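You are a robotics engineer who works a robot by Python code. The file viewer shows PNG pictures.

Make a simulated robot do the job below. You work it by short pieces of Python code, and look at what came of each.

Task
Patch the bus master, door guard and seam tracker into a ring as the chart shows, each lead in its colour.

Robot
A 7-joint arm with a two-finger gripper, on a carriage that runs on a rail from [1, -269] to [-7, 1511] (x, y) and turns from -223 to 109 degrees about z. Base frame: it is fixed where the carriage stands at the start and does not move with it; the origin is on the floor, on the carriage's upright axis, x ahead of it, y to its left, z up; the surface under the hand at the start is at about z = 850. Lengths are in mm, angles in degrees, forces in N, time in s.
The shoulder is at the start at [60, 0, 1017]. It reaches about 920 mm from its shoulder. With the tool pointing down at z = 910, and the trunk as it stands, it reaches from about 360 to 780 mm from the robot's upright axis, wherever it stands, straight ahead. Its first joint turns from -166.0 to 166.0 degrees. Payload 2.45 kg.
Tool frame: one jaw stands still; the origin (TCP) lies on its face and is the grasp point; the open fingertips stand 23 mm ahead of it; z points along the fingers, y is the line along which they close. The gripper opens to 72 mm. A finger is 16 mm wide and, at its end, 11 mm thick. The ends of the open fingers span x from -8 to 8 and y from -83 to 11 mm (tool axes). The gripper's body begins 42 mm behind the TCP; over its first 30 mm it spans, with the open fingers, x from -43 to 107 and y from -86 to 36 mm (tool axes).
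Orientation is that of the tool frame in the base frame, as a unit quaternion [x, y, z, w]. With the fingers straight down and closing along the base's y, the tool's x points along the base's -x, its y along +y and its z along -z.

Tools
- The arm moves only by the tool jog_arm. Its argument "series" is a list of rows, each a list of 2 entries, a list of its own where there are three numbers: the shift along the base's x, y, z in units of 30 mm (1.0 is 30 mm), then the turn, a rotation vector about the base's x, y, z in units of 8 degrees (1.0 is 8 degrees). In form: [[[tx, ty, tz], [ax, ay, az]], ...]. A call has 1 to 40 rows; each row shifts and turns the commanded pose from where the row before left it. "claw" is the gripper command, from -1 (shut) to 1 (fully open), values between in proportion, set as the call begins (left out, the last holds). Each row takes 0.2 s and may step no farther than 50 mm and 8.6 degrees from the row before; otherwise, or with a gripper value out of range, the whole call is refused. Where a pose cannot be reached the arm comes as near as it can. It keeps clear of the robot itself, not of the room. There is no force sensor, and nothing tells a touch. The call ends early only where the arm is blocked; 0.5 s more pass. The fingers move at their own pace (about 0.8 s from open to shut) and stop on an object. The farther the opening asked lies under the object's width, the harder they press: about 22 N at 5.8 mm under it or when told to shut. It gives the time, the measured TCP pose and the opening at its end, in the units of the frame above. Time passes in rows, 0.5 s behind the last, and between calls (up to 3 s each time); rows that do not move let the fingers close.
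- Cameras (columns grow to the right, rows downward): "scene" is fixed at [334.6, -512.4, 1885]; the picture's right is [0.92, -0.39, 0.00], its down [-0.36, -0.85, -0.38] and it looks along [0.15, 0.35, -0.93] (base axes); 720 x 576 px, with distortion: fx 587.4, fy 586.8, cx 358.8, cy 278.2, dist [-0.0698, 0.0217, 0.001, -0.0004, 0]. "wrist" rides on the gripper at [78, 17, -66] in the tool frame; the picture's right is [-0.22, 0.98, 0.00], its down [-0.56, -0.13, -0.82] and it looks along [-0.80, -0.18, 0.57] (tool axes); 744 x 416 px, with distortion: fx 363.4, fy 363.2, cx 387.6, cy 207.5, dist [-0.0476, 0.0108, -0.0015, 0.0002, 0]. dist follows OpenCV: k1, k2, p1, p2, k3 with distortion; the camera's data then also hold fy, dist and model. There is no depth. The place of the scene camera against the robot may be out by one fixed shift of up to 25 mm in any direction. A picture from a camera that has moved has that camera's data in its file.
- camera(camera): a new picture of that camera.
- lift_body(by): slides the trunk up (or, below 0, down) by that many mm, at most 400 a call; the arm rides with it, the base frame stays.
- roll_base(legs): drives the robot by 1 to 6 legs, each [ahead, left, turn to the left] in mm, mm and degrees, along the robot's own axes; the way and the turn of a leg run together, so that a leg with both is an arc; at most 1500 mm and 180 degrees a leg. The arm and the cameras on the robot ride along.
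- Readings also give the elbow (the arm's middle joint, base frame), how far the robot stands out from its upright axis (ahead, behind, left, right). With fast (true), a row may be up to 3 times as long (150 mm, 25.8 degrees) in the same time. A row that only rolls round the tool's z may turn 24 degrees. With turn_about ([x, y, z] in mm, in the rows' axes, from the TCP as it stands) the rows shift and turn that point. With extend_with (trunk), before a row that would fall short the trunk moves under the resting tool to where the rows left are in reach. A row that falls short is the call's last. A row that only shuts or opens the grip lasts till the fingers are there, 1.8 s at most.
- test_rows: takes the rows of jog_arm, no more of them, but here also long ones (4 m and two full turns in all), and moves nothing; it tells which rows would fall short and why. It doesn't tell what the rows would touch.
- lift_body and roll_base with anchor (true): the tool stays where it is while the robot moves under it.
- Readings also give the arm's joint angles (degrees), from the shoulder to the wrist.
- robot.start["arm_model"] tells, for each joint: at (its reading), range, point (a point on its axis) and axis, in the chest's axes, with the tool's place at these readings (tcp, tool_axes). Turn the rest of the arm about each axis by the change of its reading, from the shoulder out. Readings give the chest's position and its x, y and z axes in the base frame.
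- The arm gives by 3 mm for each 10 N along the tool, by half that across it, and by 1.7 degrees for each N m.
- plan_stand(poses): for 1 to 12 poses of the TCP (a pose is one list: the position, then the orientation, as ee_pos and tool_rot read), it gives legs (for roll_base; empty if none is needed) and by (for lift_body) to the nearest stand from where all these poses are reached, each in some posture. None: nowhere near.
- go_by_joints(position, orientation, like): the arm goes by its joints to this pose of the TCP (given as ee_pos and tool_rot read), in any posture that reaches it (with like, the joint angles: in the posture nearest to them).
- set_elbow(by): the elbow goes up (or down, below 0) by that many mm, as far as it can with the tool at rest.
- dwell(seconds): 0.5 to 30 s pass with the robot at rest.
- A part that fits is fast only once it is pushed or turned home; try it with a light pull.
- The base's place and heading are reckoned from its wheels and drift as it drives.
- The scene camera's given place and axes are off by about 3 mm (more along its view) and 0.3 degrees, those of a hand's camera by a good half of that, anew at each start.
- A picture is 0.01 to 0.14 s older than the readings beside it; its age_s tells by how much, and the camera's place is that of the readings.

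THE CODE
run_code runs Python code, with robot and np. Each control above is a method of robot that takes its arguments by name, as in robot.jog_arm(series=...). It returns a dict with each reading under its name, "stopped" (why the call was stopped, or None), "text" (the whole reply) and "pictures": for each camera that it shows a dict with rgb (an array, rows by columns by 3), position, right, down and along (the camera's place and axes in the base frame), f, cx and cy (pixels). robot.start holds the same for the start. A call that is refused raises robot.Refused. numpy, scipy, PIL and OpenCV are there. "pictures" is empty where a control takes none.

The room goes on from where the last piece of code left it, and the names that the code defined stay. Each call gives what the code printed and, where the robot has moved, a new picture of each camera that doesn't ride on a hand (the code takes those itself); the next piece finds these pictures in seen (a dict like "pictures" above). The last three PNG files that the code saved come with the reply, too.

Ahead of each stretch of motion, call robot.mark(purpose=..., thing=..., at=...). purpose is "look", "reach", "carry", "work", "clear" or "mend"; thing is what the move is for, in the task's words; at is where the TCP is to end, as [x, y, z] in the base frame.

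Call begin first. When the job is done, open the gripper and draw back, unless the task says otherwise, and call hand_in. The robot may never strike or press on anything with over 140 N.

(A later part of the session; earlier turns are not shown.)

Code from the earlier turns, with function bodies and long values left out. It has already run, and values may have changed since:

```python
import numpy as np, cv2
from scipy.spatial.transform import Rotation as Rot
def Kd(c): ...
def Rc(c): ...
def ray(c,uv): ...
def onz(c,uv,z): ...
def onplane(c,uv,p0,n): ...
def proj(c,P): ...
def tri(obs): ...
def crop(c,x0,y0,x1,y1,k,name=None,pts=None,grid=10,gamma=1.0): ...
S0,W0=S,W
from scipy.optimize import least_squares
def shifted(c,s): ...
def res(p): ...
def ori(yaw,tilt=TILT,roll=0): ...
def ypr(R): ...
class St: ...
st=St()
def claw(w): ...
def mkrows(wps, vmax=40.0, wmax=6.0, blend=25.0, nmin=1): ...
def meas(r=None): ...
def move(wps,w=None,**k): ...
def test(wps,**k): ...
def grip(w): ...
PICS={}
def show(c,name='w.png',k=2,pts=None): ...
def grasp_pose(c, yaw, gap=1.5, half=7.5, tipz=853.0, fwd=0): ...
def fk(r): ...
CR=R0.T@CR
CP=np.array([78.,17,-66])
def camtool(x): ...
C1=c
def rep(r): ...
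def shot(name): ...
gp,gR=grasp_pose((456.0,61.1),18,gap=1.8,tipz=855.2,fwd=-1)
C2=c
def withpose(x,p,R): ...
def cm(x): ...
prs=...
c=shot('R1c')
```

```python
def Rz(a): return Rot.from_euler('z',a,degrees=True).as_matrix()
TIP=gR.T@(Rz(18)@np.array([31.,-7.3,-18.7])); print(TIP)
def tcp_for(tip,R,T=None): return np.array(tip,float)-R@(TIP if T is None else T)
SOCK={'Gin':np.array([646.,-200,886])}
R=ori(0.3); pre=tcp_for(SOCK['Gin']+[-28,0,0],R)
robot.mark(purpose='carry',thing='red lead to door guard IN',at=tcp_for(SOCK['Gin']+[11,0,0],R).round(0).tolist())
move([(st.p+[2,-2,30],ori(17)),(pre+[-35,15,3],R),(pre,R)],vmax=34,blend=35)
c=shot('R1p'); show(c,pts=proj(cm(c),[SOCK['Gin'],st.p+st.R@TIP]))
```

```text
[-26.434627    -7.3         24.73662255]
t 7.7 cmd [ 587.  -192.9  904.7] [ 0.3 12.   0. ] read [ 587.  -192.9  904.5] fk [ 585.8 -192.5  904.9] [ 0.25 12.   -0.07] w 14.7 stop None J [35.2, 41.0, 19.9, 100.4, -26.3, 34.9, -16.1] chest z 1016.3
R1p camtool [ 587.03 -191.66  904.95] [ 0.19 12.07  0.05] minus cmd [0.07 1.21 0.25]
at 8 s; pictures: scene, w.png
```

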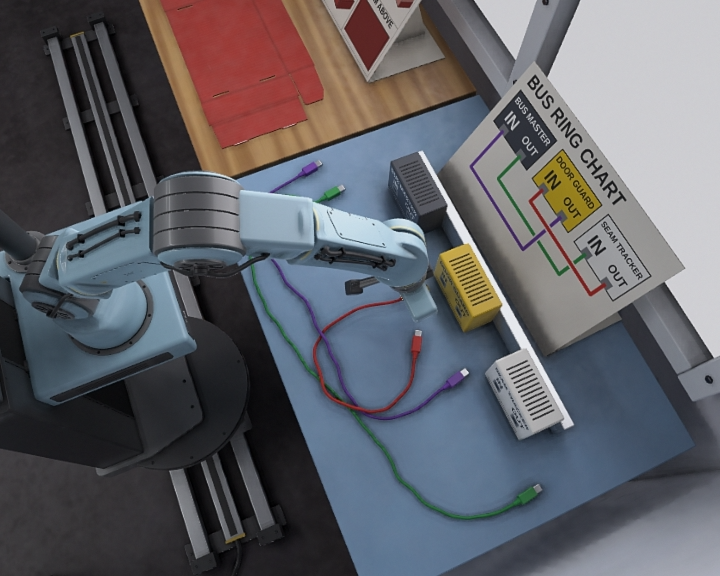

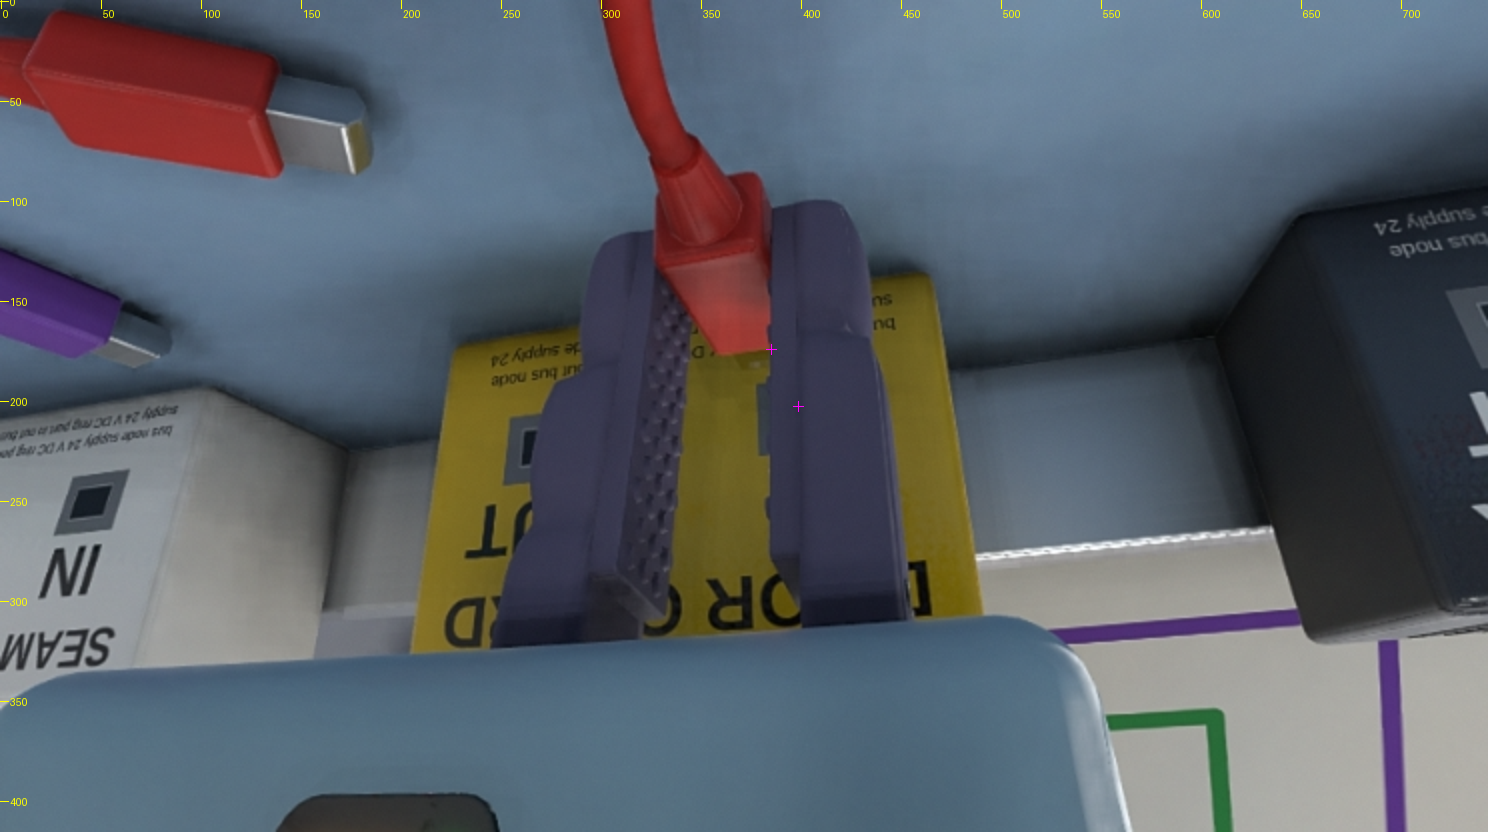

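```python
C3=c
crop(c,200,115,500,335,5,'a.png',gamma=.7);crop(c,335,150,405,245,14,'b.png',gamma=.7);crop(c,0,0,200,290,5,'c.png',gamma=.8)
```

```text
at 8 s; pictures: a.png, b.png, c.png
```

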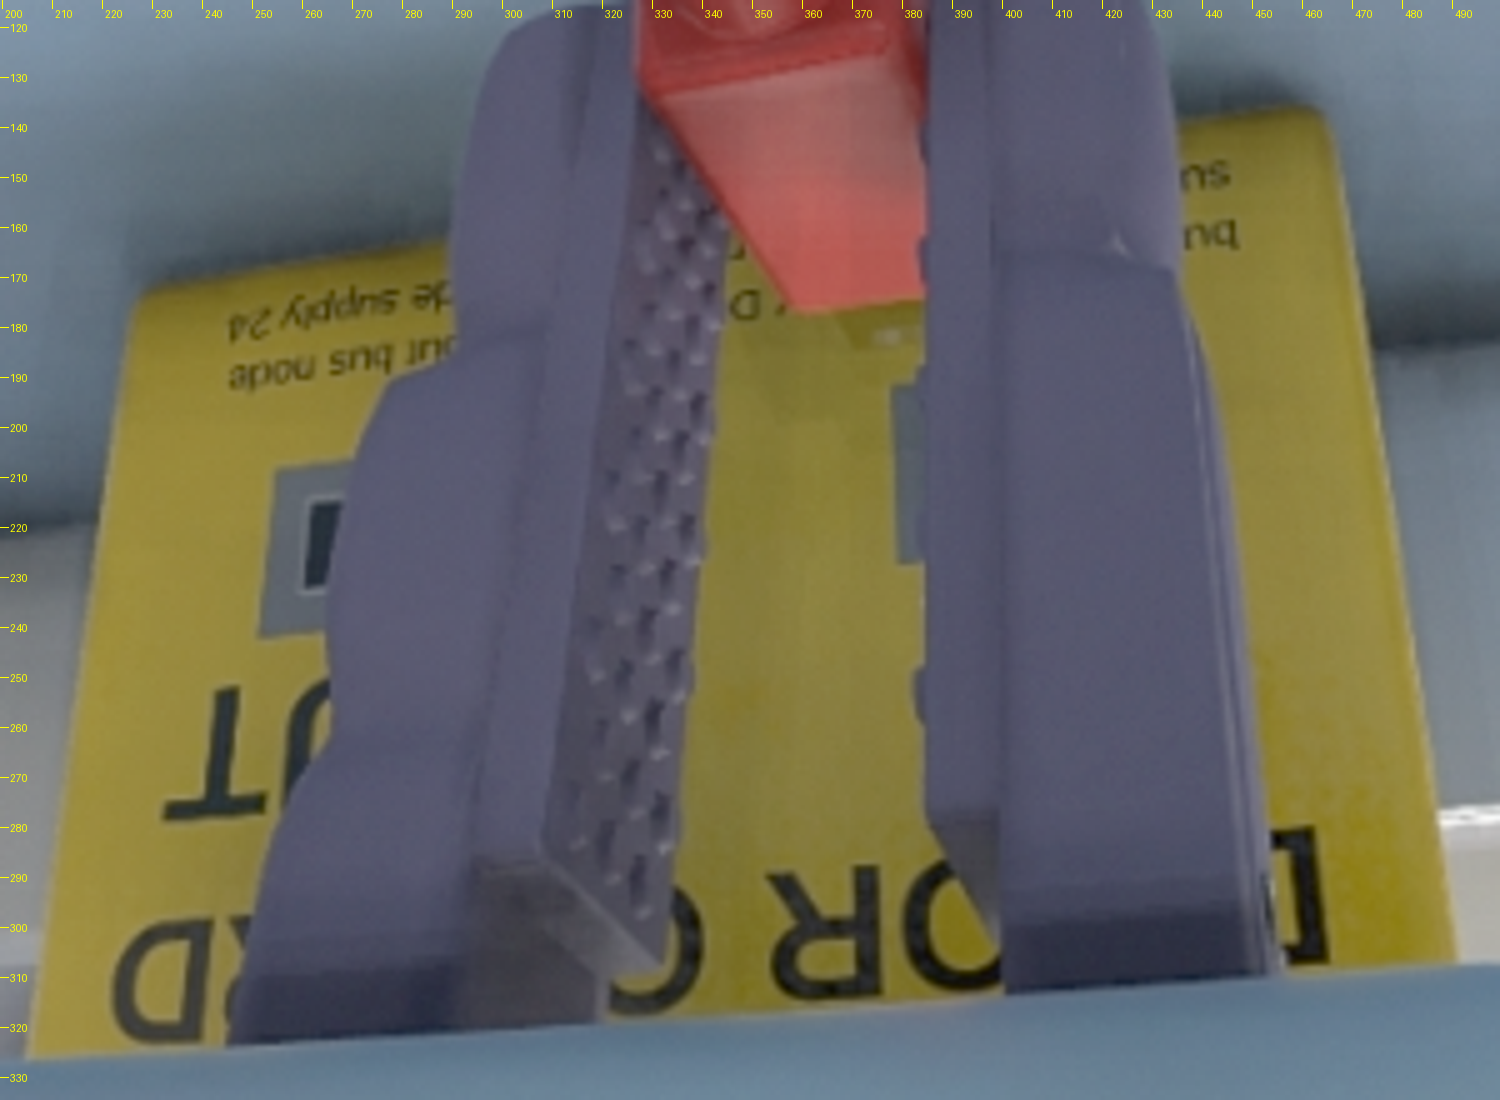

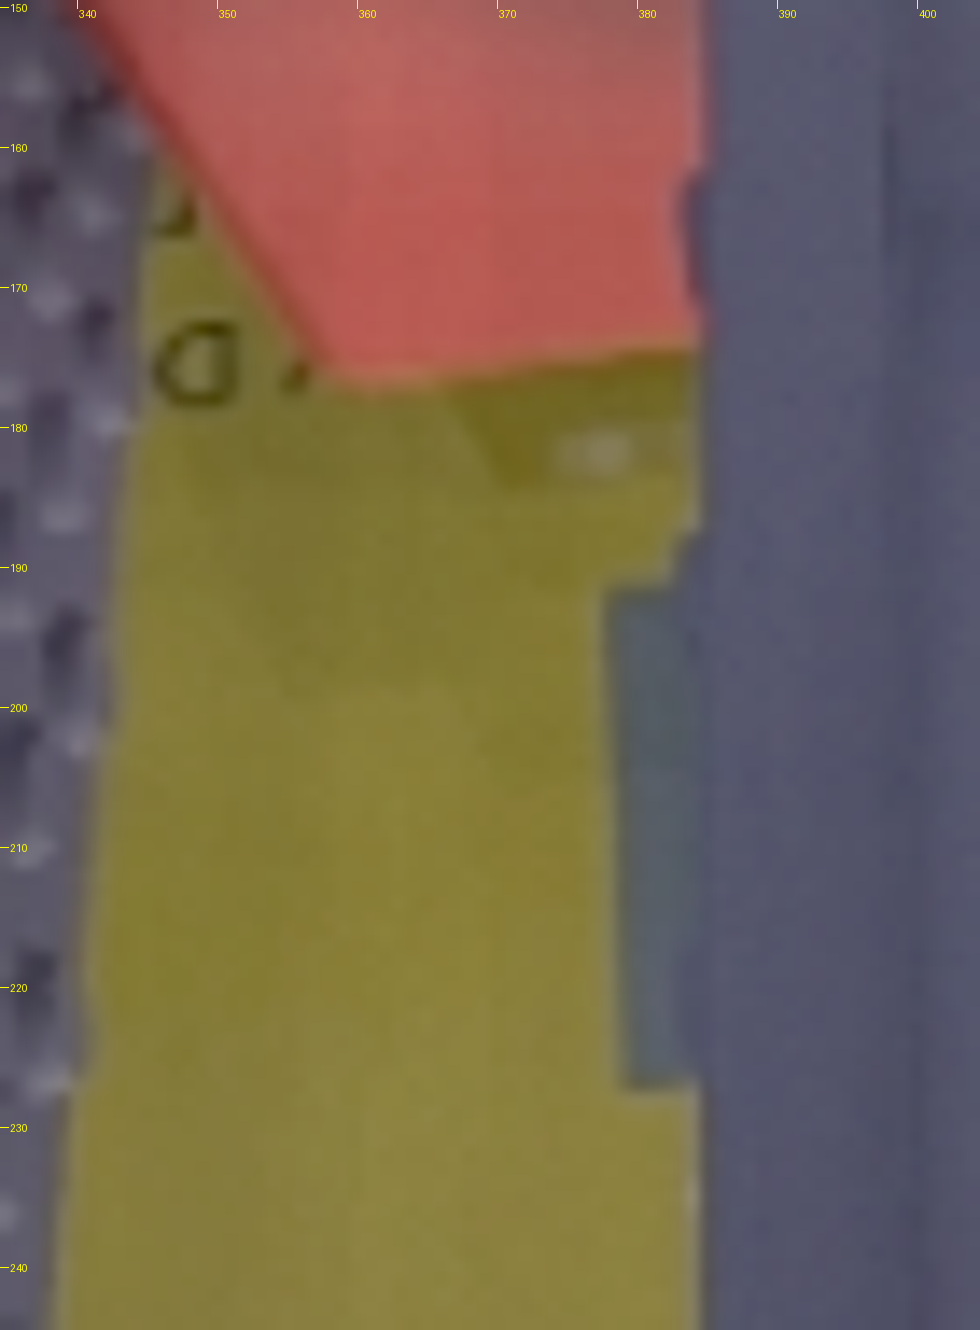

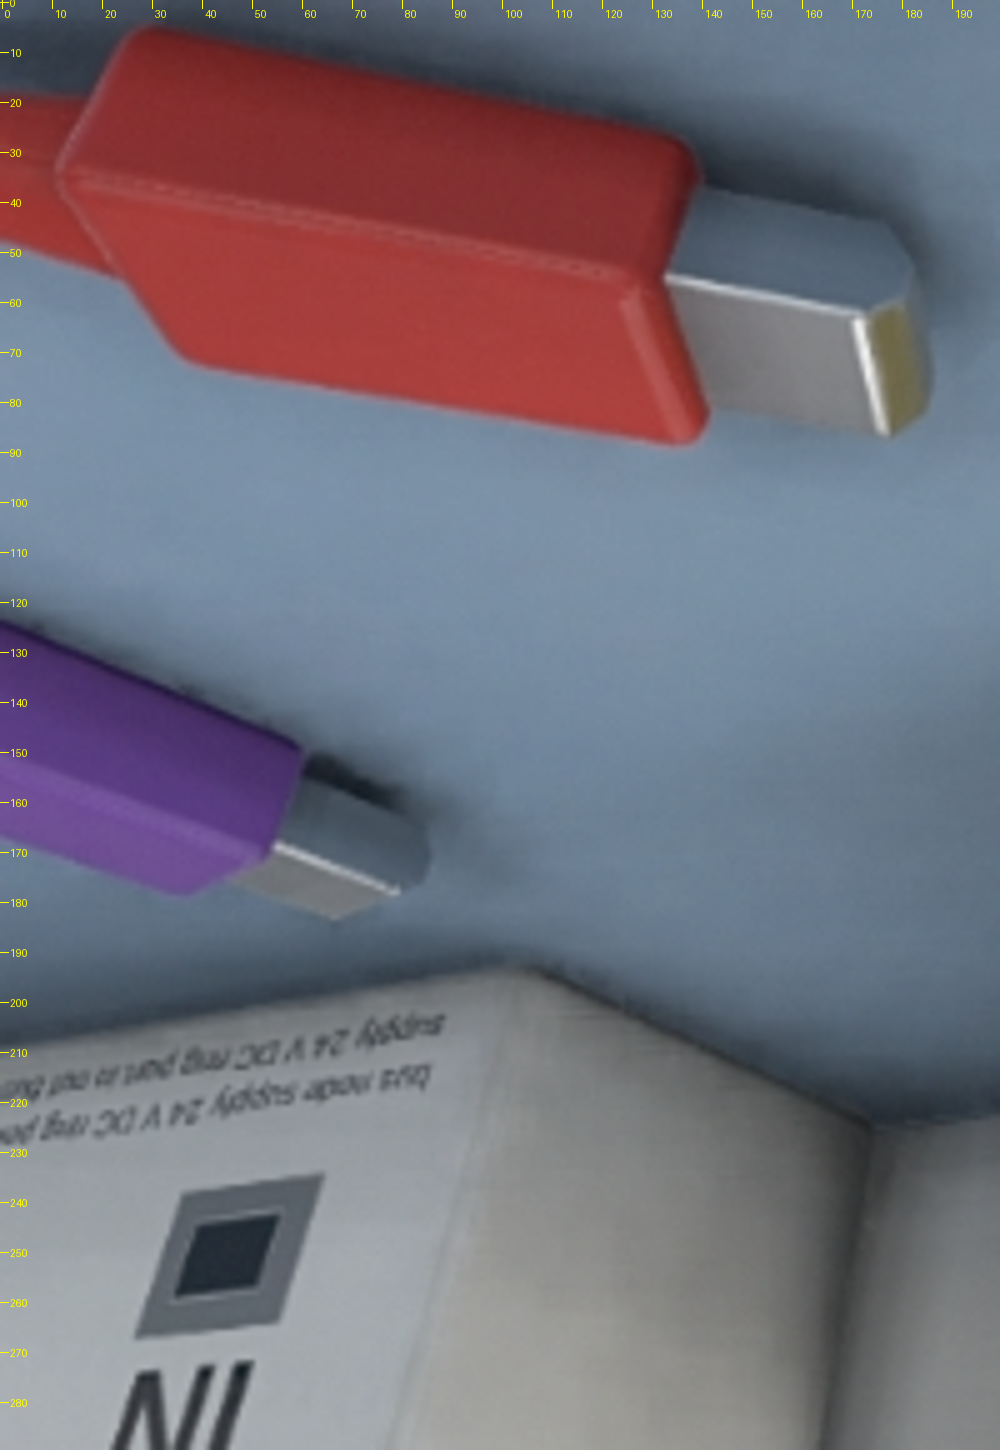

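```python
from scipy.ndimage import map_coordinates
from scipy.spatial import ConvexHull
KK,DD=Kd(W0)
def pj(Q):
    x=Q[:,0]/Q[:,2];y=Q[:,1]/Q[:,2];r2=x*x+y*y;k1,k2,p1,p2,_=DD;f=1+k1*r2+k2*r2*r2
    return np.c_[KK[0,0]*(x*f+2*p1*x*y+p2*(r2+2*x*x))+KK[0,2],KK[1,1]*(y*f+p1*(r2+2*y*y)+2*p2*x*y)+KK[1,2]]
def rv(v): return Rot.from_rotvec(v,degrees=True).as_matrix()
def gmask(w):
    m=np.zeros((416,744),np.uint8); s=(w-14.7)*2.95
    cv2.fillPoly(m,[np.array(p,np.int32) for p in ([(383,101),(408,96),(426,101),(438,140),(438,170),(448,205),(459,310),(395,316),(382,282)],[(0,345),(25,335),(505,305),(545,320),(575,415),(0,415)])],1)
    mv=np.array([(328-s*.97,111+s*.17),(349-s*.93,146+s*.17),(337-s*1.1,312),(322-s*1.1,325),(240-s*1.25,335),(250-s*1.3,275),(262-s*1.2,260),(262-s*1.2,215),(274-s*1.15,186+s*.17),(286-s*1.05,180+s*.17),(286-s*1.05,150+s*.17),(298-s*1.05,116+s*.17)])
    cv2.fillPoly(m,[mv.astype(np.int32)],1); return m
def samp(img,pts): return np.stack([map_coordinates(img[...,k],[pts[...,1],pts[...,0]],order=1,mode='nearest') for k in range(img.shape[2])],-1)
def ycc(x):
    if 'ycc' not in x: x['ycc']=cv2.cvtColor(x['rgb'],cv2.COLOR_RGB2YCrCb).astype(float)*[1,.7,.7]
    return x['ycc']
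def edge(x,q,n,rad=2.5,tang=1.0):
    ts=np.arange(-rad-.5,rad+.51,.25); t=np.array([-n[1],n[0]])
    pr=np.mean([samp(ycc(x),q+t*a+ts[:,None]*n) for a in (-tang,0,tang)],0)
    g=np.linalg.norm(pr[4:]-pr[:-4],axis=1); tt=ts[2:-2]; i=int(np.argmax(g))
    if i==0 or i==len(g)-1: return None,0
    w=np.clip(g-.6*g[i],0,None)*(abs(tt-tt[i])<1.3); return q+n*(w@tt/w.sum()),g[i]
NAMES=['Min','Mout','Gin','Gout','Tin','Tout']
# row model: x0 (at y=-230), yaw, z, yM,yG,yT, half spacing, frame half w, half h
ROW=np.array([646,.3,886,-22,-232,-446,32,11.3,9.0])
def sock(row,k,dy=0,dz=0):
    i=NAMES.index(k); y=row[3+i//2]+(row[6] if i%2==0 else -row[6])+dy+230
    return np.array([row[0],-230,row[2]+dz])+Rz(row[1])@np.array([0,y,0])
MAN={'W0':[('Gin',-1,-1,250.3,128.3),('Gin',1,-1,262.8,125.7),('Gin',1,1,260.3,134),('Gin',-1,1,247.5,136.5),('Gout',-1,-1,213.7,135.5),('Gout',1,-1,225.5,133.3),('Gout',1,1,222.6,141),('Gout',-1,1,210.5,143.5),('Mout',0,0,347,113.8),('Tout',0,0,109,158.7)],
'R1h':[('Gin',-1,-1,68.8,255),('Gin',1,-1,93.4,254.6),('Gin',1,1,88.2,274.2),('Gin',-1,1,63.4,274.4),('Gout',1,-1,22,255.8),('Gout',1,1,15.5,275),('Min',-1,-1,301.5,251.5),('Min',1,-1,325.3,251),('Min',1,1,325.2,269.7),('Min',-1,1,300.3,270.5)],
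'R1g':[('Min',0,0,287,311.5)],
'R1p':[('Gin',-1,-1,377.5,191.6),('Gin',-1,1,379,227.4),('Gout',-1,-1,254.5,208),('Gout',-1,1,251.2,242.3),('Tin',-1,-1,36,238.2),('Tin',1,-1,64.5,234),('Tin',1,1,55.3,264),('Tin',-1,1,26.5,267.3)]}
PICS['W0']=W0
for k,w in (('W0',72),('R1h',32.1),('R1g',32.1),('R1c',14.7),('R1p',14.7)): PICS[k]['w']=w
MOUNT=np.zeros(6); DEV={k:np.zeros(6) for k in PICS}
def campose(x,dev,mount):
    p,R=x['cmd']; R=rv(dev[3:])@R; p=p+dev[:3]
    return p+R@(CP+mount[:3]),R@rv(mount[3:])@CR
def pw(P,cp): return pj((np.atleast_2d(P)-cp[0])@cp[1])
def pose_prior(x,dev):
    d=np.r_[x['tp']-x['cmd'][0],Rot.from_matrix(x['tR']@x['cmd'][1].T).as_rotvec(degrees=True)]
    return np.r_[dev/np.array([.6]*3+[.2]*3),(dev-d)/np.array([.8]*3+[.15]*3)]
keys=list(MAN)
def res(v):
    row=v[:9];mt=v[9:15];r=[mt/np.array([1.5]*3+[.2]*3)]
    for i,k in enumerate(keys):
        dev=v[15+6*i:21+6*i];cp=campose(PICS[k],dev,mt);r.append(pose_prior(PICS[k],dev))
        P=np.array([sock(row,s,a*row[7],b*row[8]) for s,a,b,_,_ in MAN[k]]); r.append(((pw(P,cp)-np.array([m[3:] for m in MAN[k]]))/.4).ravel())
    return np.concatenate(r)
o=least_squares(res,np.r_[ROW,np.zeros(6+6*len(keys))]);ROW=o.x[:9];MOUNT=o.x[9:15]
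for i,k in enumerate(keys): DEV[k]=o.x[15+6*i:21+6*i];print(k,DEV[k].round(2))
print(ROW.round(2),MOUNT.round(2),np.sqrt(np.mean(o.fun**2)),np.abs(o.fun).max())
print(np.sqrt(np.diag(np.linalg.inv(o.jac.T@o.jac)))[:15].round(2))
```

```text
W0 [-0.01 -0.03 -0.03  0.01  0.02  0.03]
R1h [ 0.47  0.14  0.21 -0.16 -0.1   0.03]
R1g [ 0.18 -0.11 -0.22 -0.14 -0.06 -0.07]
R1p [-0.17  0.28  0.07  0.01 -0.06 -0.11]
[ 6.4762e+02  3.9000e-01  8.8793e+02 -2.1330e+01 -2.3087e+02 -4.4061e+02
  3.1950e+01  1.0940e+01  8.9100e+00] [-0.54 -0.65  0.13  0.06 -0.09 -0.21] 0.43698615699138316 1.1811369052121692
[1.63 0.22 1.58 1.66 1.62 2.03 0.13 0.09 0.07 1.33 1.42 1.47 0.09 0.13
 0.13]
at 8 s; pictures: none, as the robot has not moved
```

```python
def sock_edges(k,row=None,dev=None,rad=2.5,names=NAMES):
    x=PICS[k]; row=ROW if row is None else row; cp=campose(x,DEV[k] if dev is None else dev,MOUNT); m=gmask(x['w']); out=[]
    if 'occ' in x: m=m|x['occ']
    for s in names:
        cs=[(-1,-1),(1,-1),(1,1),(-1,1)]
        if ((sock(row,s)-cp[0])@cp[1])[2]<40: continue
        for a,b in zip(cs,cs[1:]+cs[:1]):
            A,B=[pw(sock(row,s,e[0]*row[7],e[1]*row[8]),cp)[0] for e in (a,b)]
            L=np.linalg.norm(B-A)
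            if not(5<L<120): continue
            t=(B-A)/L;n=np.array([t[1],-t[0]])
            for f in np.linspace(2.2/L,1-2.2/L,max(2,int(L/3))):
                q=A+f*(B-A)
                if not(3<q[0]<740 and 3<q[1]<412) or m[int(q[1]+.5),int(q[0]+.5)]: continue
                e,g=edge(x,q,n,min(rad,L/7))
                if e is not None and g>5: out.append((s,a,b,e))
    return out
def sock_res(row,cp,E):
    if not E: return np.zeros(0)
    C={s:sock(row,s) for s in NAMES}; ey=Rz(row[1])[:,1]*row[7]; ez=np.array([0,0,row[8]])
    c0=np.array([C[e[0]] for e in E]);a=np.array([e[1] for e in E]);b=np.array([e[2] for e in E]);q=np.array([e[3] for e in E])
    A=pw(c0+a[:,:1]*ey+a[:,1:]*ez,cp);B=pw(c0+b[:,:1]*ey+b[:,1:]*ez,cp);t=B-A;t/=np.linalg.norm(t,axis=1)[:,None]
    return (q-A)[:,0]*t[:,1]-(q-A)[:,1]*t[:,0]
def rob(r,s): return np.sign(r)*np.sqrt(2*np.log1p(.5*(r/s)**2))
def bundle(keys,it=2):
    global ROW,MOUNT
    for _ in range(it):
        E={k:sock_edges(k) for k in keys}
        def res(v):
            row=v[:9];mt=v[9:15];r=[mt/np.array([1.5]*3+[.2]*3),[(row[6]-32)/.05,(row[3]-row[4]-210)/.5,(row[4]-row[5]-210)/.5]]
            for i,k in enumerate(keys):
                dev=v[15+6*i:21+6*i];r.append(pose_prior(PICS[k],dev));r.append(rob(sock_res(row,campose(PICS[k],dev,mt),E[k]),.25)*.6)
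            return np.concatenate(r)
        o=least_squares(res,np.concatenate([ROW,MOUNT]+[DEV[k] for k in keys]));ROW=o.x[:9];MOUNT=o.x[9:15]
        for i,k in enumerate(keys): DEV[k]=o.x[15+6*i:21+6*i]
    for k in keys:
        r=sock_res(ROW,campose(PICS[k],DEV[k],MOUNT),E[k]);print(k,DEV[k].round(2),len(r),np.median(abs(r)).round(2))
    print('ROW',ROW.round(2).tolist(),'MOUNT',MOUNT.round(2))
np.set_printoptions(suppress=True,linewidth=160)
bundle(['W0','R1h','R1g','R1c','R1p'])
# plug model: L,W,H,r,Lm(shoulder),Wm,Hm
PL=np.array([29,15.3,13,1.3,10,10.5,7.5])
u=np.random.RandomState(0).randn(900,3);u=np.abs(u/np.linalg.norm(u,axis=1)[:,None])[:70];u=np.r_[u,np.eye(3),[[.707,.707,0],[.707,0,.707],[0,.707,.707],[.92,.38,0],[.38,.92,0],[.92,0,.38],[.38,0,.92],[0,.92,.38],[0,.38,.92]]]
SG=np.array([[a,b,c_] for a in(-1,1) for b in(-1,1) for c_ in(-1,1)])
def body_pts(pl): return (SG[:,None,:]*(pl[:3]/2-pl[3]+pl[3]*u)[None]).reshape(-1,3)
def hull(pl,P,R,cp):
    q=pw(P+body_pts(pl)@R.T,cp);return q,ConvexHull(q)
def colmask(x,col):
    a=x['rgb'].astype(float);r,g,b=a[...,0],a[...,1],a[...,2];s=a.sum(2)+15
    return {'r':((r-np.maximum(g,b))/s>.10)&(g<.72*r),'g':(g-np.maximum(r,b))/s>.035,'p':((r-g)/s>.035)&((b-g)/s>.09)}[col]
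def plug_edges(x,col,pl,P,R,cp,rad=3,usemask=True):
    q,h=hull(pl,P,R,cp);v=q[h.vertices];v=np.r_[v,v[:1]];s=np.r_[0,np.cumsum(np.linalg.norm(np.diff(v,axis=0),axis=1))]
    cm_=colmask(x,col);m=gmask(x['w'])
    if x['w']<20: m[:,:380][:330]=0
    out=[]
    for t in np.arange(0,s[-1],2.):
        p=np.array([np.interp(t,s,v[:,0]),np.interp(t,s,v[:,1])]);n=h.equations[np.argmax(h.equations[:,:2]@p+h.equations[:,2]),:2]
        if not(8<p[0]<735 and 8<p[1]<405) or m[int(p[1]+.5),int(p[0]+.5)]: continue
        e,g=edge(x,p,n,rad)
        if e is None or g<7: continue
        i=np.round(e-2.5*n).astype(int);o_=np.round(e+3*n).astype(int)
        if cm_[i[1],i[0]] and not cm_[o_[1],o_[0]] and not m[o_[1],o_[0]]: out.append(e)
    return np.array(out).reshape(-1,2)
def plug_res(pl,P,R,cp,E):
    q,h=hull(pl,P,R,cp);return (E@h.equations[:,:2].T+h.equations[:,2]).max(1)
def cpk(k): return campose(PICS[k],DEV[k],MOUNT)
def asc(k):
    p,M=cpk(k);d=dict(PICS[k]);d['position']=p;d['right'],d['down'],d['along']=M.T;return d
for k,uv in (('R1p',[(13,35),(128,56),(137,88),(35,71)]),('R1h',[(348.7,91.3),(382.5,84),(368,127.5),(363.3,175.7),(367,193.7),(479.5,159.5),(505.5,156.5),(477.5,179.5),(499.5,177.5)])): print([onz(asc(k),p,866).round(1).tolist() for p in uv])
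```

```text
W0 [ 0.01 -0.05 -0.03 -0.02  0.02  0.01] 34 0.16
R1h [ 0.32  0.17  0.24 -0.18 -0.1   0.  ] 72 0.07
R1g [ 0.18 -0.12 -0.23 -0.12 -0.06 -0.07] 25 0.03
R1c [ 0.24 -0.22 -0.05 -0.11 -0.1  -0.07] 38 0.04
R1p [-0.15  0.12  0.07  0.01 -0.03 -0.1 ] 89 0.05
ROW [648.26, 0.44, 887.82, -21.11, -230.88, -440.94, 32.0, 11.07, 9.0] MOUNT [-1.09 -0.67  0.2   0.06 -0.02 -0.25]
[[545.8, -290.4, 866.0], [560.5, -266.1, 866.0], [572.6, -274.5, 866.0], [557.7, -298.7, 866.0]]
[[445.8, 49.3, 866.0], [440.9, 63.8, 866.0], [472.3, 58.2, 866.0], [523.7, 56.2, 866.0], [550.4, 59.0, 866.0], [503.7, 125.5, 866.0], [500.2, 140.4, 866.0], [529.6, 132.1, 866.0], [526.9, 146.3, 866.0]]
at 8 s; pictures: none, as the robot has not moved
```

```python
def eul(y,p=0,r=0): return Rot.from_euler('ZYX',[y,p,r],degrees=True).as_matrix()
OBJ={'R1':[457.,60.6,18],'G1':[536,65,5.5],'P1':[515,136,13],'R2':[559.2,-282.4,58.7],'R1c':[456.6,62.3,18]}
VW=[('R1','r','R1h'),('R1','r','R1g'),('G1','g','W0'),('G1','g','R1h'),('G1','g','R1g'),('P1','p','R1h'),('P1','p','R1g'),('R2','r','R1p'),('R1c','r','R1c')]
# metal shoulder corners (obj,pic,sy,sz,u,v) ; sy=+1 is the plug's left
MC=[('R1','R1h',-1,1,376.5,135.3),('R1','R1g',-1,1,364.5,186.3),('R1c','R1c',-1,1,371,184.7),('G1','R1h',-1,1,371,197.3),('G1','R1g',-1,1,357.5,247.5),('P1','R1h',-1,1,478,184),('P1','R1h',1,1,494.3,182.3),('R2','R1p',1,1,171,62.5),('R2','R1p',-1,1,177,86.8),('R2','R1p',1,-1,176.5,44)]
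ks=['W0','R1h','R1g','R1c','R1p'];on=list(OBJ);TZ=853.
for it in range(4):
    ES={k:sock_edges(k) for k in ks}
    EP=[plug_edges(PICS[k],col,PL,np.r_[OBJ[o_][:2],TZ+PL[2]/2],eul(OBJ[o_][2]),cpk(k),rad=4 if it<2 else 2) for o_,col,k in VW]
    def res(v):
        row=v[:9];mt=v[9:15];pl=v[15:22];tz=v[22];ob=dict(zip(on,v[23:38].reshape(-1,3)));dv=dict(zip(ks,v[38:].reshape(-1,6)))
        r=[mt/np.array([1.5]*3+[.2]*3),[(row[6]-32)/.05,(row[3]-row[4]-210)/.5,(row[4]-row[5]-210)/.5]];cp={}
        for k in ks:
            cp[k]=campose(PICS[k],dv[k],mt);r+=[pose_prior(PICS[k],dv[k]),rob(sock_res(row,cp[k],ES[k]),.25)*.6]
        for (o_,col,k),E in zip(VW,EP): r.append(rob(plug_res(pl,np.r_[ob[o_][:2],tz+pl[2]/2],eul(ob[o_][2]),cp[k],E),.4)*.4)
        for o_,k,a,b,uu,vv in MC: r.append(rob(pw(np.r_[ob[o_][:2],tz+pl[2]/2]+eul(ob[o_][2])@np.array([pl[0]/2+pl[4],a*pl[5]/2,b*pl[6]/2]),cp[k])[0]-[uu,vv],.7))
        return np.concatenate(r)
    o=least_squares(res,np.concatenate([ROW,MOUNT,PL,[TZ]]+[OBJ[k] for k in on]+[DEV[k] for k in ks]),max_nfev=15);v=o.x
    ROW=v[:9];MOUNT=v[9:15];PL=v[15:22];TZ=v[22];OBJ=dict(zip(on,v[23:38].reshape(-1,3)));DEV.update(zip(ks,v[38:].reshape(-1,6)))
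print('ROW',ROW.round(2),'MOUNT',MOUNT.round(2),'PL',PL.round(2),'TZ',TZ);print({k:x.round(2) for k,x in OBJ.items()});print({k:DEV[k].round(2) for k in ks})
Cv=np.linalg.inv(o.jac.T@o.jac);print(np.sqrt(np.diag(Cv))[:23].round(2))
for (o_,col,k),E in zip(VW,EP):
    r=plug_res(PL,np.r_[OBJ[o_][:2],TZ+PL[2]/2],eul(OBJ[o_][2]),cpk(k),E);print(o_,k,len(r),np.median(abs(r)).round(2))
for o_,k,a,b,uu,vv in MC: print(o_,k,(pw(np.r_[OBJ[o_][:2],TZ+PL[2]/2]+eul(OBJ[o_][2])@np.array([PL[0]/2+PL[4],a*PL[5]/2,b*PL[6]/2]),cpk(k))[0]-[uu,vv]).round(1))
crop(PICS['R1c'],300,60,400,200,8,'a.png',pts=EP[-1]);crop(PICS['R1p'],0,0,200,100,7,'b.png',pts=EP[-2])
```

```text
ROW [ 648.41    0.45  888.07  -21.46 -231.22 -441.31   32.     11.07    9.  ] MOUNT [-1.18 -1.    0.32  0.09 -0.08 -0.24] PL [29.72 15.73 13.54  1.81 10.94 11.46  7.64] TZ 853.6468932062061
{'R1': array([455.66,  60.2 ,  17.69]), 'G1': array([535.07,  64.8 ,   5.92]), 'P1': array([514.2 , 135.46,  12.72]), 'R2': array([ 559.2 , -282.58,   58.36]), 'R1c': array([454.51,  61.89,  18.75])}
{'W0': array([-0.05, -0.08, -0.09, -0.02,  0.05,  0.03]), 'R1h': array([ 0.05,  0.07,  0.32, -0.17, -0.1 ,  0.04]), 'R1g': array([ 0.51,  0.04, -0.33, -0.13, -0.08, -0.13]), 'R1c': array([ 0.27, -0.27, -0.14, -0.12, -0.13, -0.07]), 'R1p': array([-0.17,  0.14,  0.24,  0.02, -0.04, -0.09])}
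[1.28 0.14 1.52 1.58 1.56 1.61 0.04 0.04 0.04 1.18 1.33 1.46 0.06 0.1  0.12 0.24 0.16 0.22 0.28 0.19 0.3  0.27 1.52]
R1 R1h 64 0.19
R1 R1g 75 0.14
G1 W0 23 0.88
G1 R1h 29 0.19
G1 R1g 48 0.35
P1 R1h 46 0.16
P1 R1g 53 0.21
R2 R1p 127 0.09
R1c R1c 68 0.23
R1 R1h [-0. -0.]
R1 R1g [-0.1  0. ]
R1c R1c [ 0. -0.]
G1 R1h [0.  0.3]
G1 R1g [-0.2  0.5]
P1 R1h [-0.2  0.3]
P1 R1h [0.2 0.3]
R2 R1p [ 0.2 -0. ]
R2 R1p [-0.1 -0.1]
R2 R1p [-0.5  0.7]
at 8 s; pictures: a.png, b.png
```

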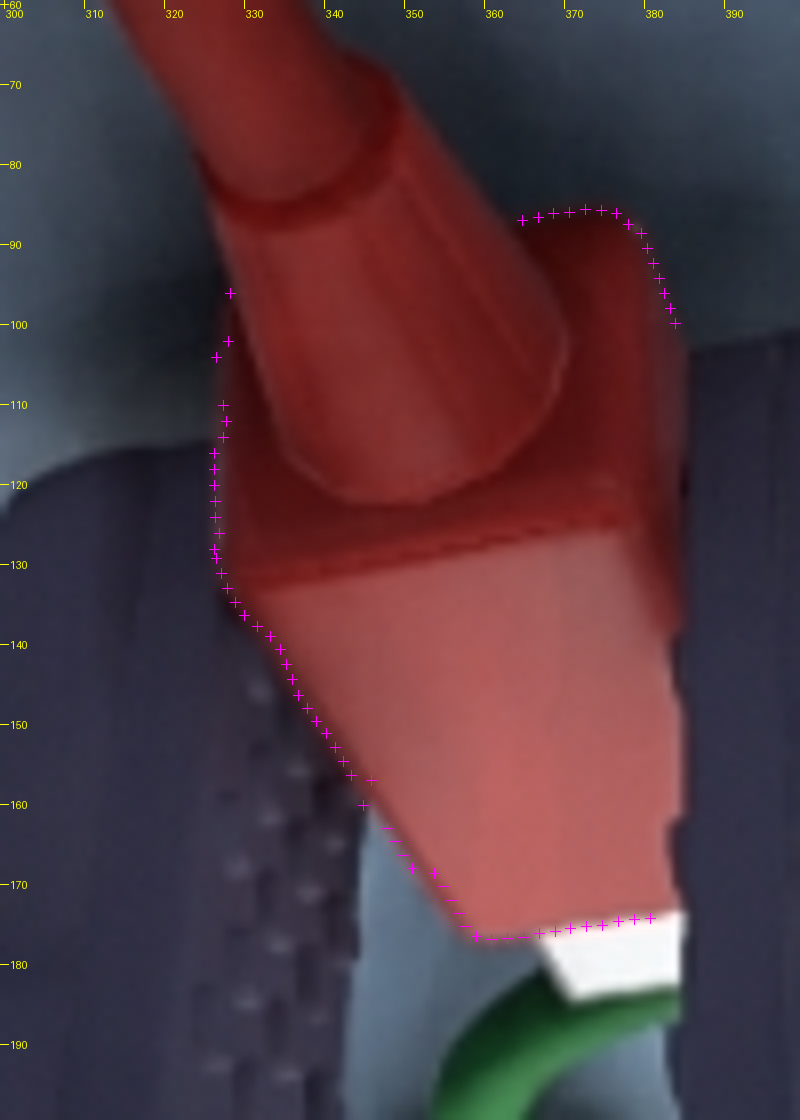

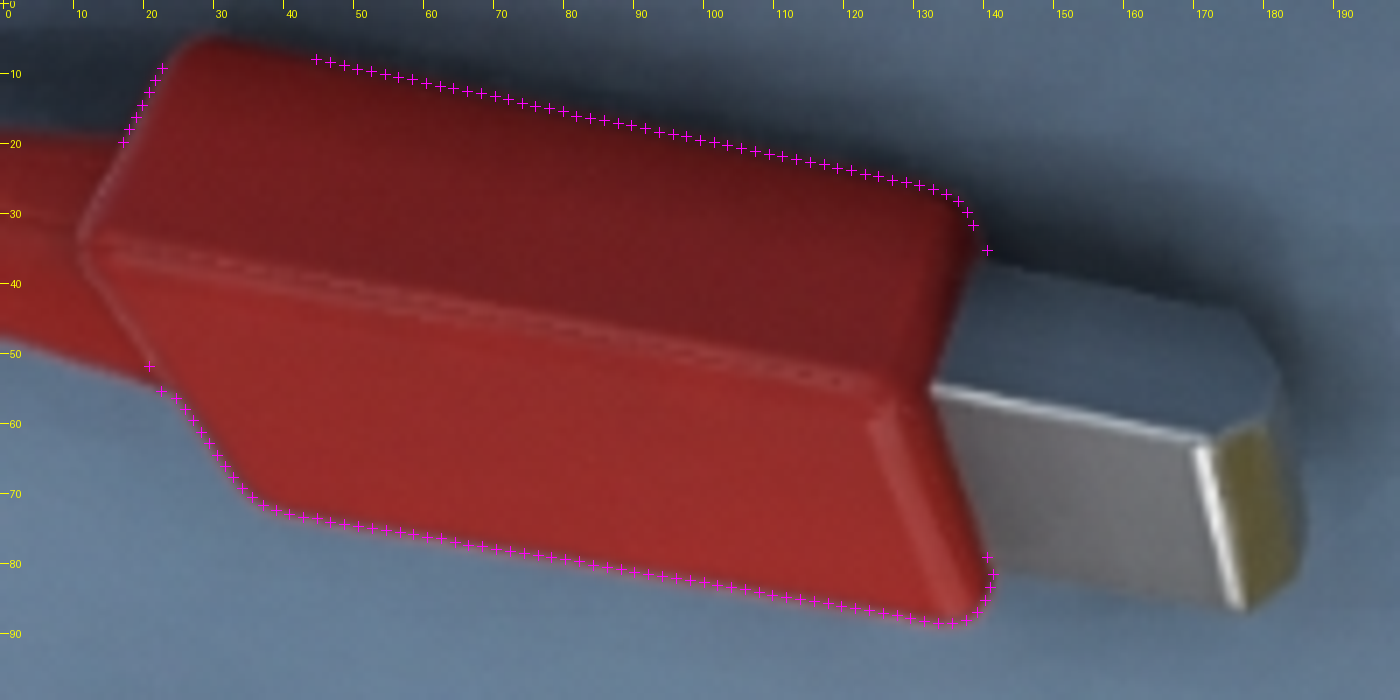

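```python
def toolpose(k):
    p,R=PICS[k]['cmd'];return p+DEV[k][:3],rv(DEV[k][3:])@R
p,R=toolpose('R1c'); HP=R.T@(np.r_[OBJ['R1c'][:2],TZ+PL[2]/2-.3]-p); HR=R.T@eul(OBJ['R1c'][2]-.4)
print('plug in tool',HP.round(2))
def state(k,s):
    p,R=toolpose(k);P=p+R@HP;M=R@HR;A=Rz(ROW[1]);f=A.T@(P+M@np.array([15.,0,0])-sock(ROW,s));t=A.T@(P+M@np.array([28.,0,0])-sock(ROW,s))
    print(k,'body front',f.round(2),'tip',t.round(2),'ypr',Rot.from_matrix(A.T@M).as_euler('ZYX',degrees=True).round(2));return f,t
def aim(k,s,front,dy=0,dz=0):
    # command that puts the body's front at `front` mm from the face (negative: short of it)
    A=Rz(ROW[1]);R=A@HR.T;p=sock(ROW,s)+A@np.array([front-15,dy,dz])-R@HP
    return p-DEV[k][:3],rv(DEV[k][3:]).T@R
def locate(k,dev0=None):
    x=PICS[k];x['w']=st.last['gripper_width'] if 'w' not in x else x['w']
    dev=np.zeros(6) if dev0 is None else dev0.copy()
    for rad in (4,3,2):
        E=sock_edges(k,dev=dev,rad=rad)
        o=least_squares(lambda d:np.r_[pose_prior(x,d)*.6,rob(sock_res(ROW,campose(x,d,MOUNT),E),.25)*.6],dev);dev=o.x
    DEV[k]=dev;r=sock_res(ROW,campose(x,dev,MOUNT),E);x['E']=E
    print(k,'dev',dev.round(2),'n',len(r),'med',np.median(abs(r)).round(2),'sd',np.sqrt(np.diag(np.linalg.inv(o.jac.T@o.jac))).round(2),sorted({e[0] for e in E}))
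state('R1p','Gin')
p,R=aim('R1p','Gin',-16.5);print(p,ypr(R))
move([(p,R)],vmax=12)
c=shot('R1q');locate('R1q',DEV['R1p']);state('R1q','Gin')
show(c,pts=[e[3] for e in c['E']]);crop(c,335,140,405,235,14,'b.png',gamma=.7)
```

```text
plug in tool [ 0.09 -7.7  17.84]
R1p body front [-42.73  -0.67  -0.6 ] tip [-29.73  -0.63  -0.61] ypr [0.19 0.04 0.18]
[ 613.19303337 -191.86909232  905.26582037] [ 0.11 12.04 -0.18]
t 9.2 cmd [ 613.2 -191.9  905.3] [ 0.11 12.04 -0.18] read [ 613.8 -192.6  904.7] fk [ 612.2 -192.2  904. ] [ 0.19 11.89 -0.03] w 14.7 stop None J [33.3, 43.6, 19.5, 94.7, -26.9, 38.5, -16.9] chest z 1016.3
R1q camtool [ 612.59 -192.06  904.78] [ 0.28 11.99 -0.12] minus cmd [-0.6  -0.19 -0.48]
R1q dev [ 0.26 -0.27 -1.28  0.17  0.12  0.13] n 80 med 0.06 sd [0.26 0.08 0.15 0.05 0.18 0.06] ['Gin', 'Gout', 'Tin']
R1q body front [-16.09  -0.3   -1.59] tip [-3.09 -0.25 -1.63] ypr [0.22 0.16 0.15]
at 9 s; pictures: scene, w.png, b.png
```

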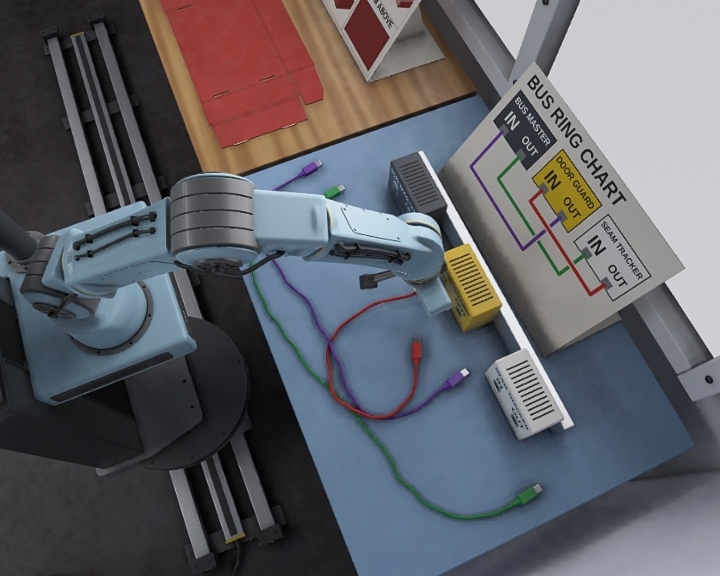

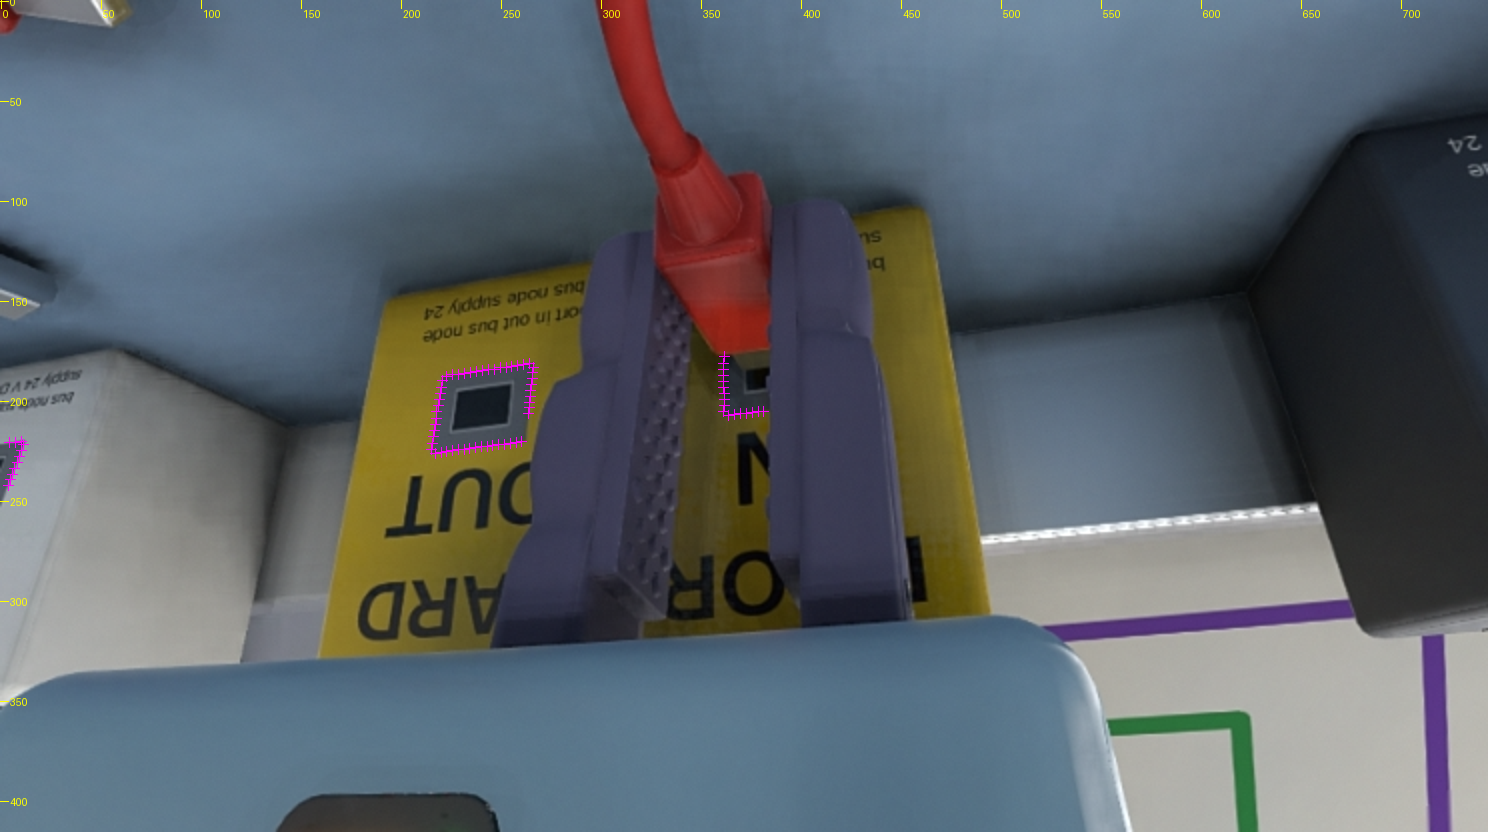

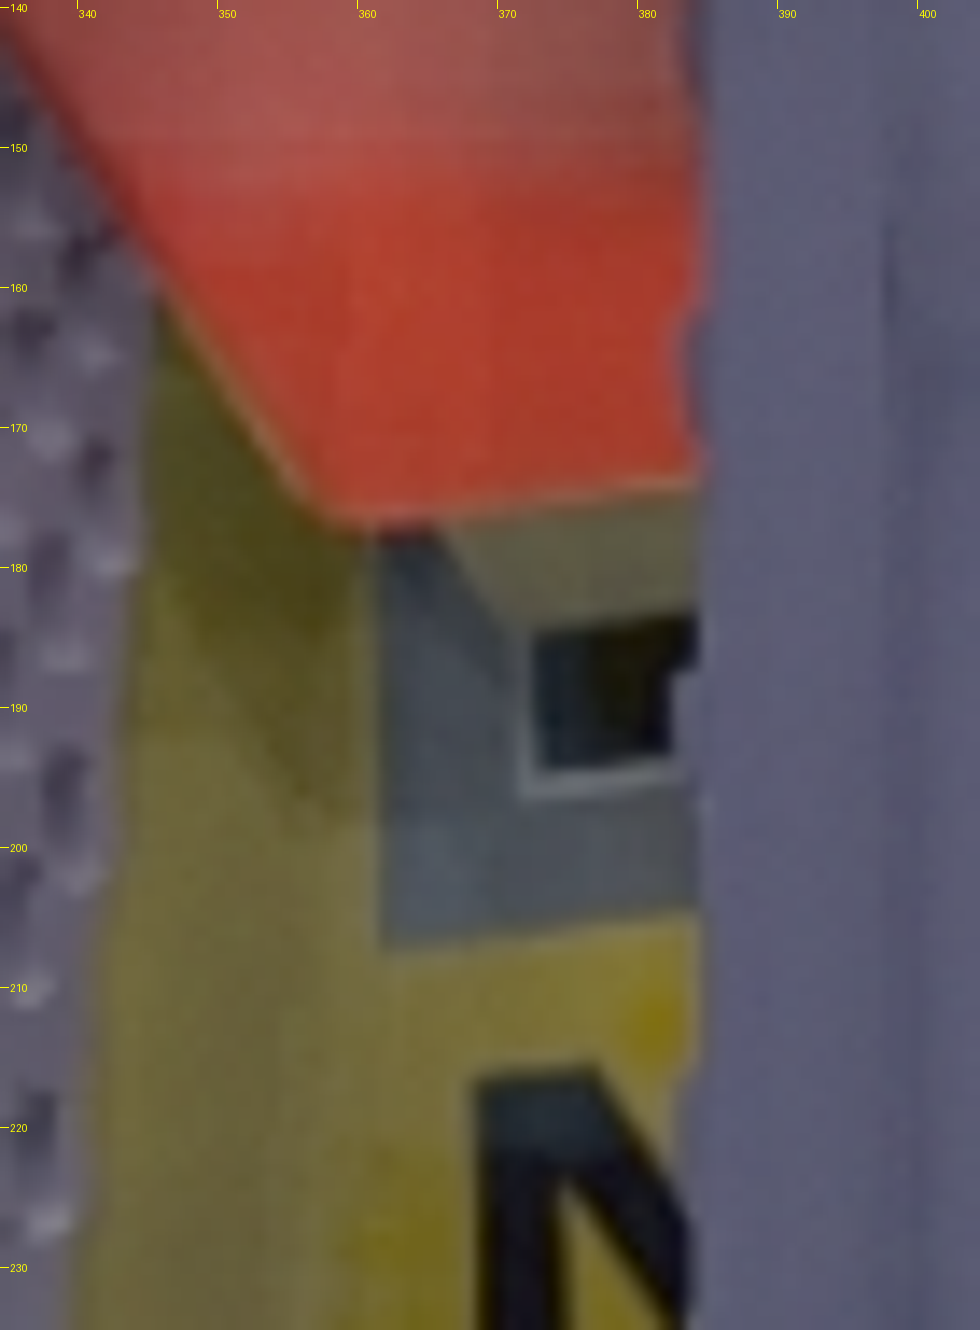

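```python
robot.mark(purpose='work',thing='red plug into door guard IN',at=aim('R1q','Gin',0)[0].round(0).tolist())
a=aim('R1q','Gin',-14.5);b=aim('R1q','Gin',-8)
move([a,b],vmax=3.5,blend=.5)
c=shot('R1r');locate('R1r',DEV['R1q']);state('R1r','Gin')
crop(c,290,60,440,235,7,'b.png',gamma=.7)
```

```text
t 10.4 cmd [ 621.3 -191.4  906.8] [-0.1  12.2  -0.33] read [ 619.8 -192.9  905.2] fk [ 619.3 -191.9  905.8] [ 0.09 12.11 -0.21] w 14.7 stop None J [32.7, 44.1, 19.3, 93.2, -27.1, 39.3, -16.9] chest z 1016.3
R1r camtool [ 620.4  -191.33  904.77] [ 0.18 12.15 -0.25] minus cmd [-0.86  0.05 -2.01]
R1r dev [-0.81 -0.54 -1.05  0.17  0.1   0.1 ] n 74 med 0.08 sd [0.34 0.11 0.18 0.09 0.17 0.15] ['Gin', 'Gout']
R1r body front [-9.07 -0.27  0.23] tip [ 3.93 -0.28  0.24] ypr [-0.03 -0.02  0.  ]
at 10 s; pictures: scene, b.png
```

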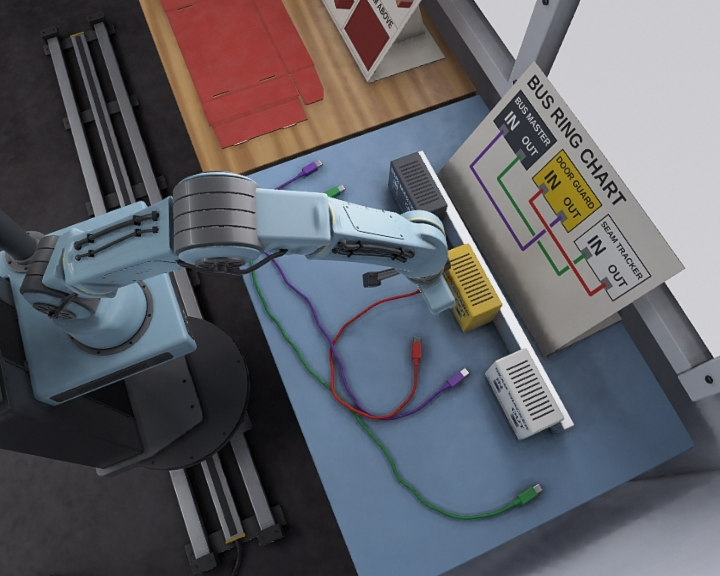

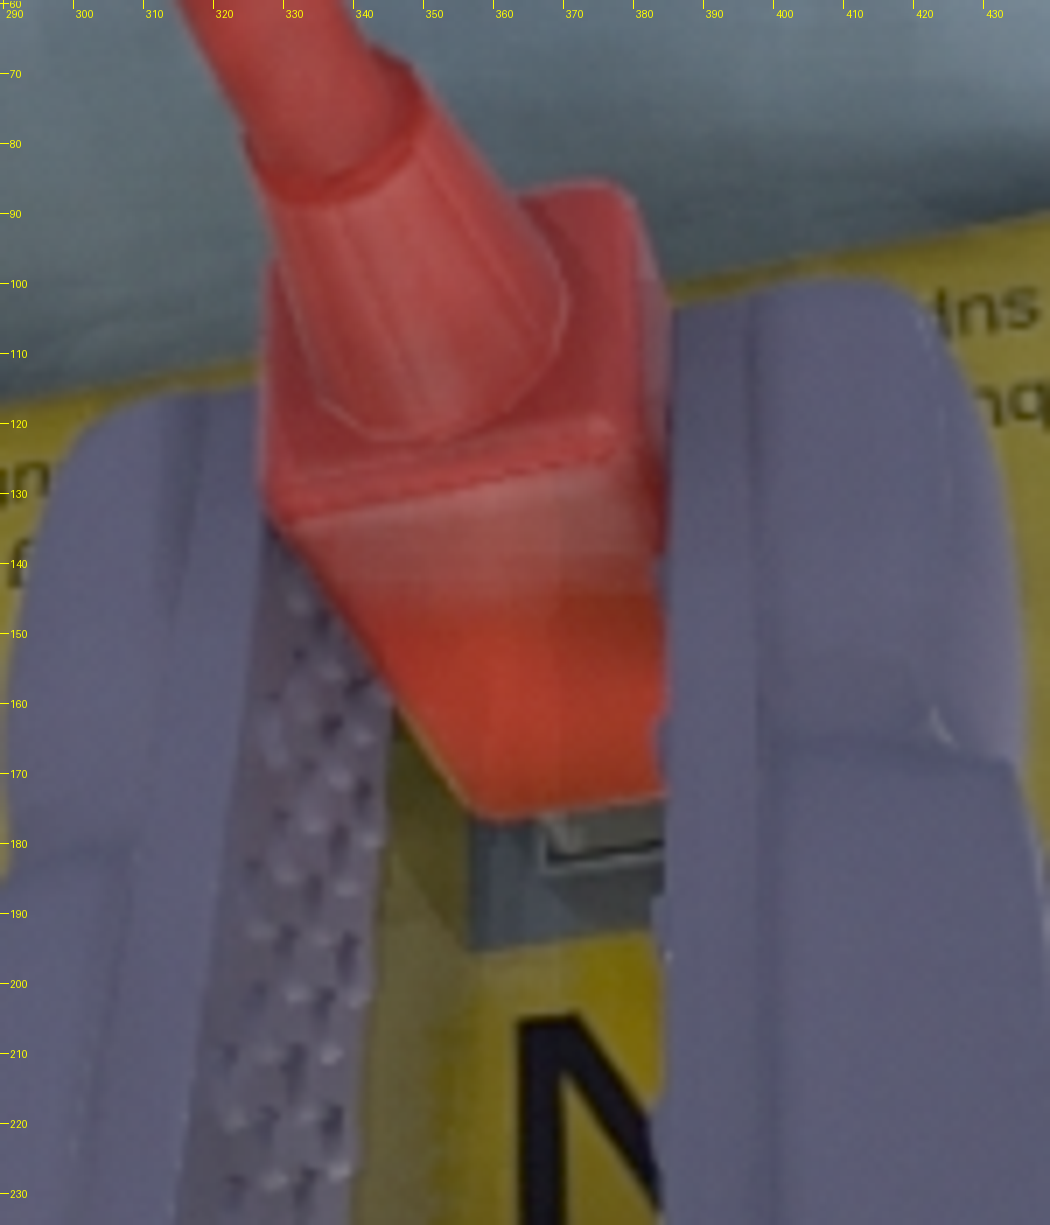

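```python
b=aim('R1q','Gin',3.0,dz=-.3)
move([b],vmax=4)
c=shot('R1s');locate('R1s',DEV['R1r']+[-2,0,0,0,0,0]);state('R1s','Gin')
crop(c,290,60,440,235,7,'b.png',gamma=.7);show(c,pts=[e[3] for e in c['E']])
```

```text
t 11.8 cmd [ 632.3 -191.3  906.5] [-0.1  12.2  -0.33] read [ 629.  -191.4  906.2] fk [ 629.2 -192.7  907.4] [-0.13 11.58 -0.11] w 14.7 stop None J [31.8, 45.2, 19.0, 90.6, -27.4, 41.6, -17.4] chest z 1017.5
R1s camtool [ 629.34 -191.43  905.75] [-0.13 11.6  -0.04] minus cmd [-2.92 -0.13 -0.74]
R1s dev [-2.55 -0.41 -0.61  0.24  0.5  -0.15] n 76 med 0.09 sd [0.33 0.11 0.18 0.09 0.17 0.15] ['Gin', 'Gout']
R1s body front [ 0.03 -0.18  0.24] tip [13.03 -0.25  0.15] ypr [-0.28  0.38  0.07]
at 12 s; pictures: scene, b.png, w.png
```

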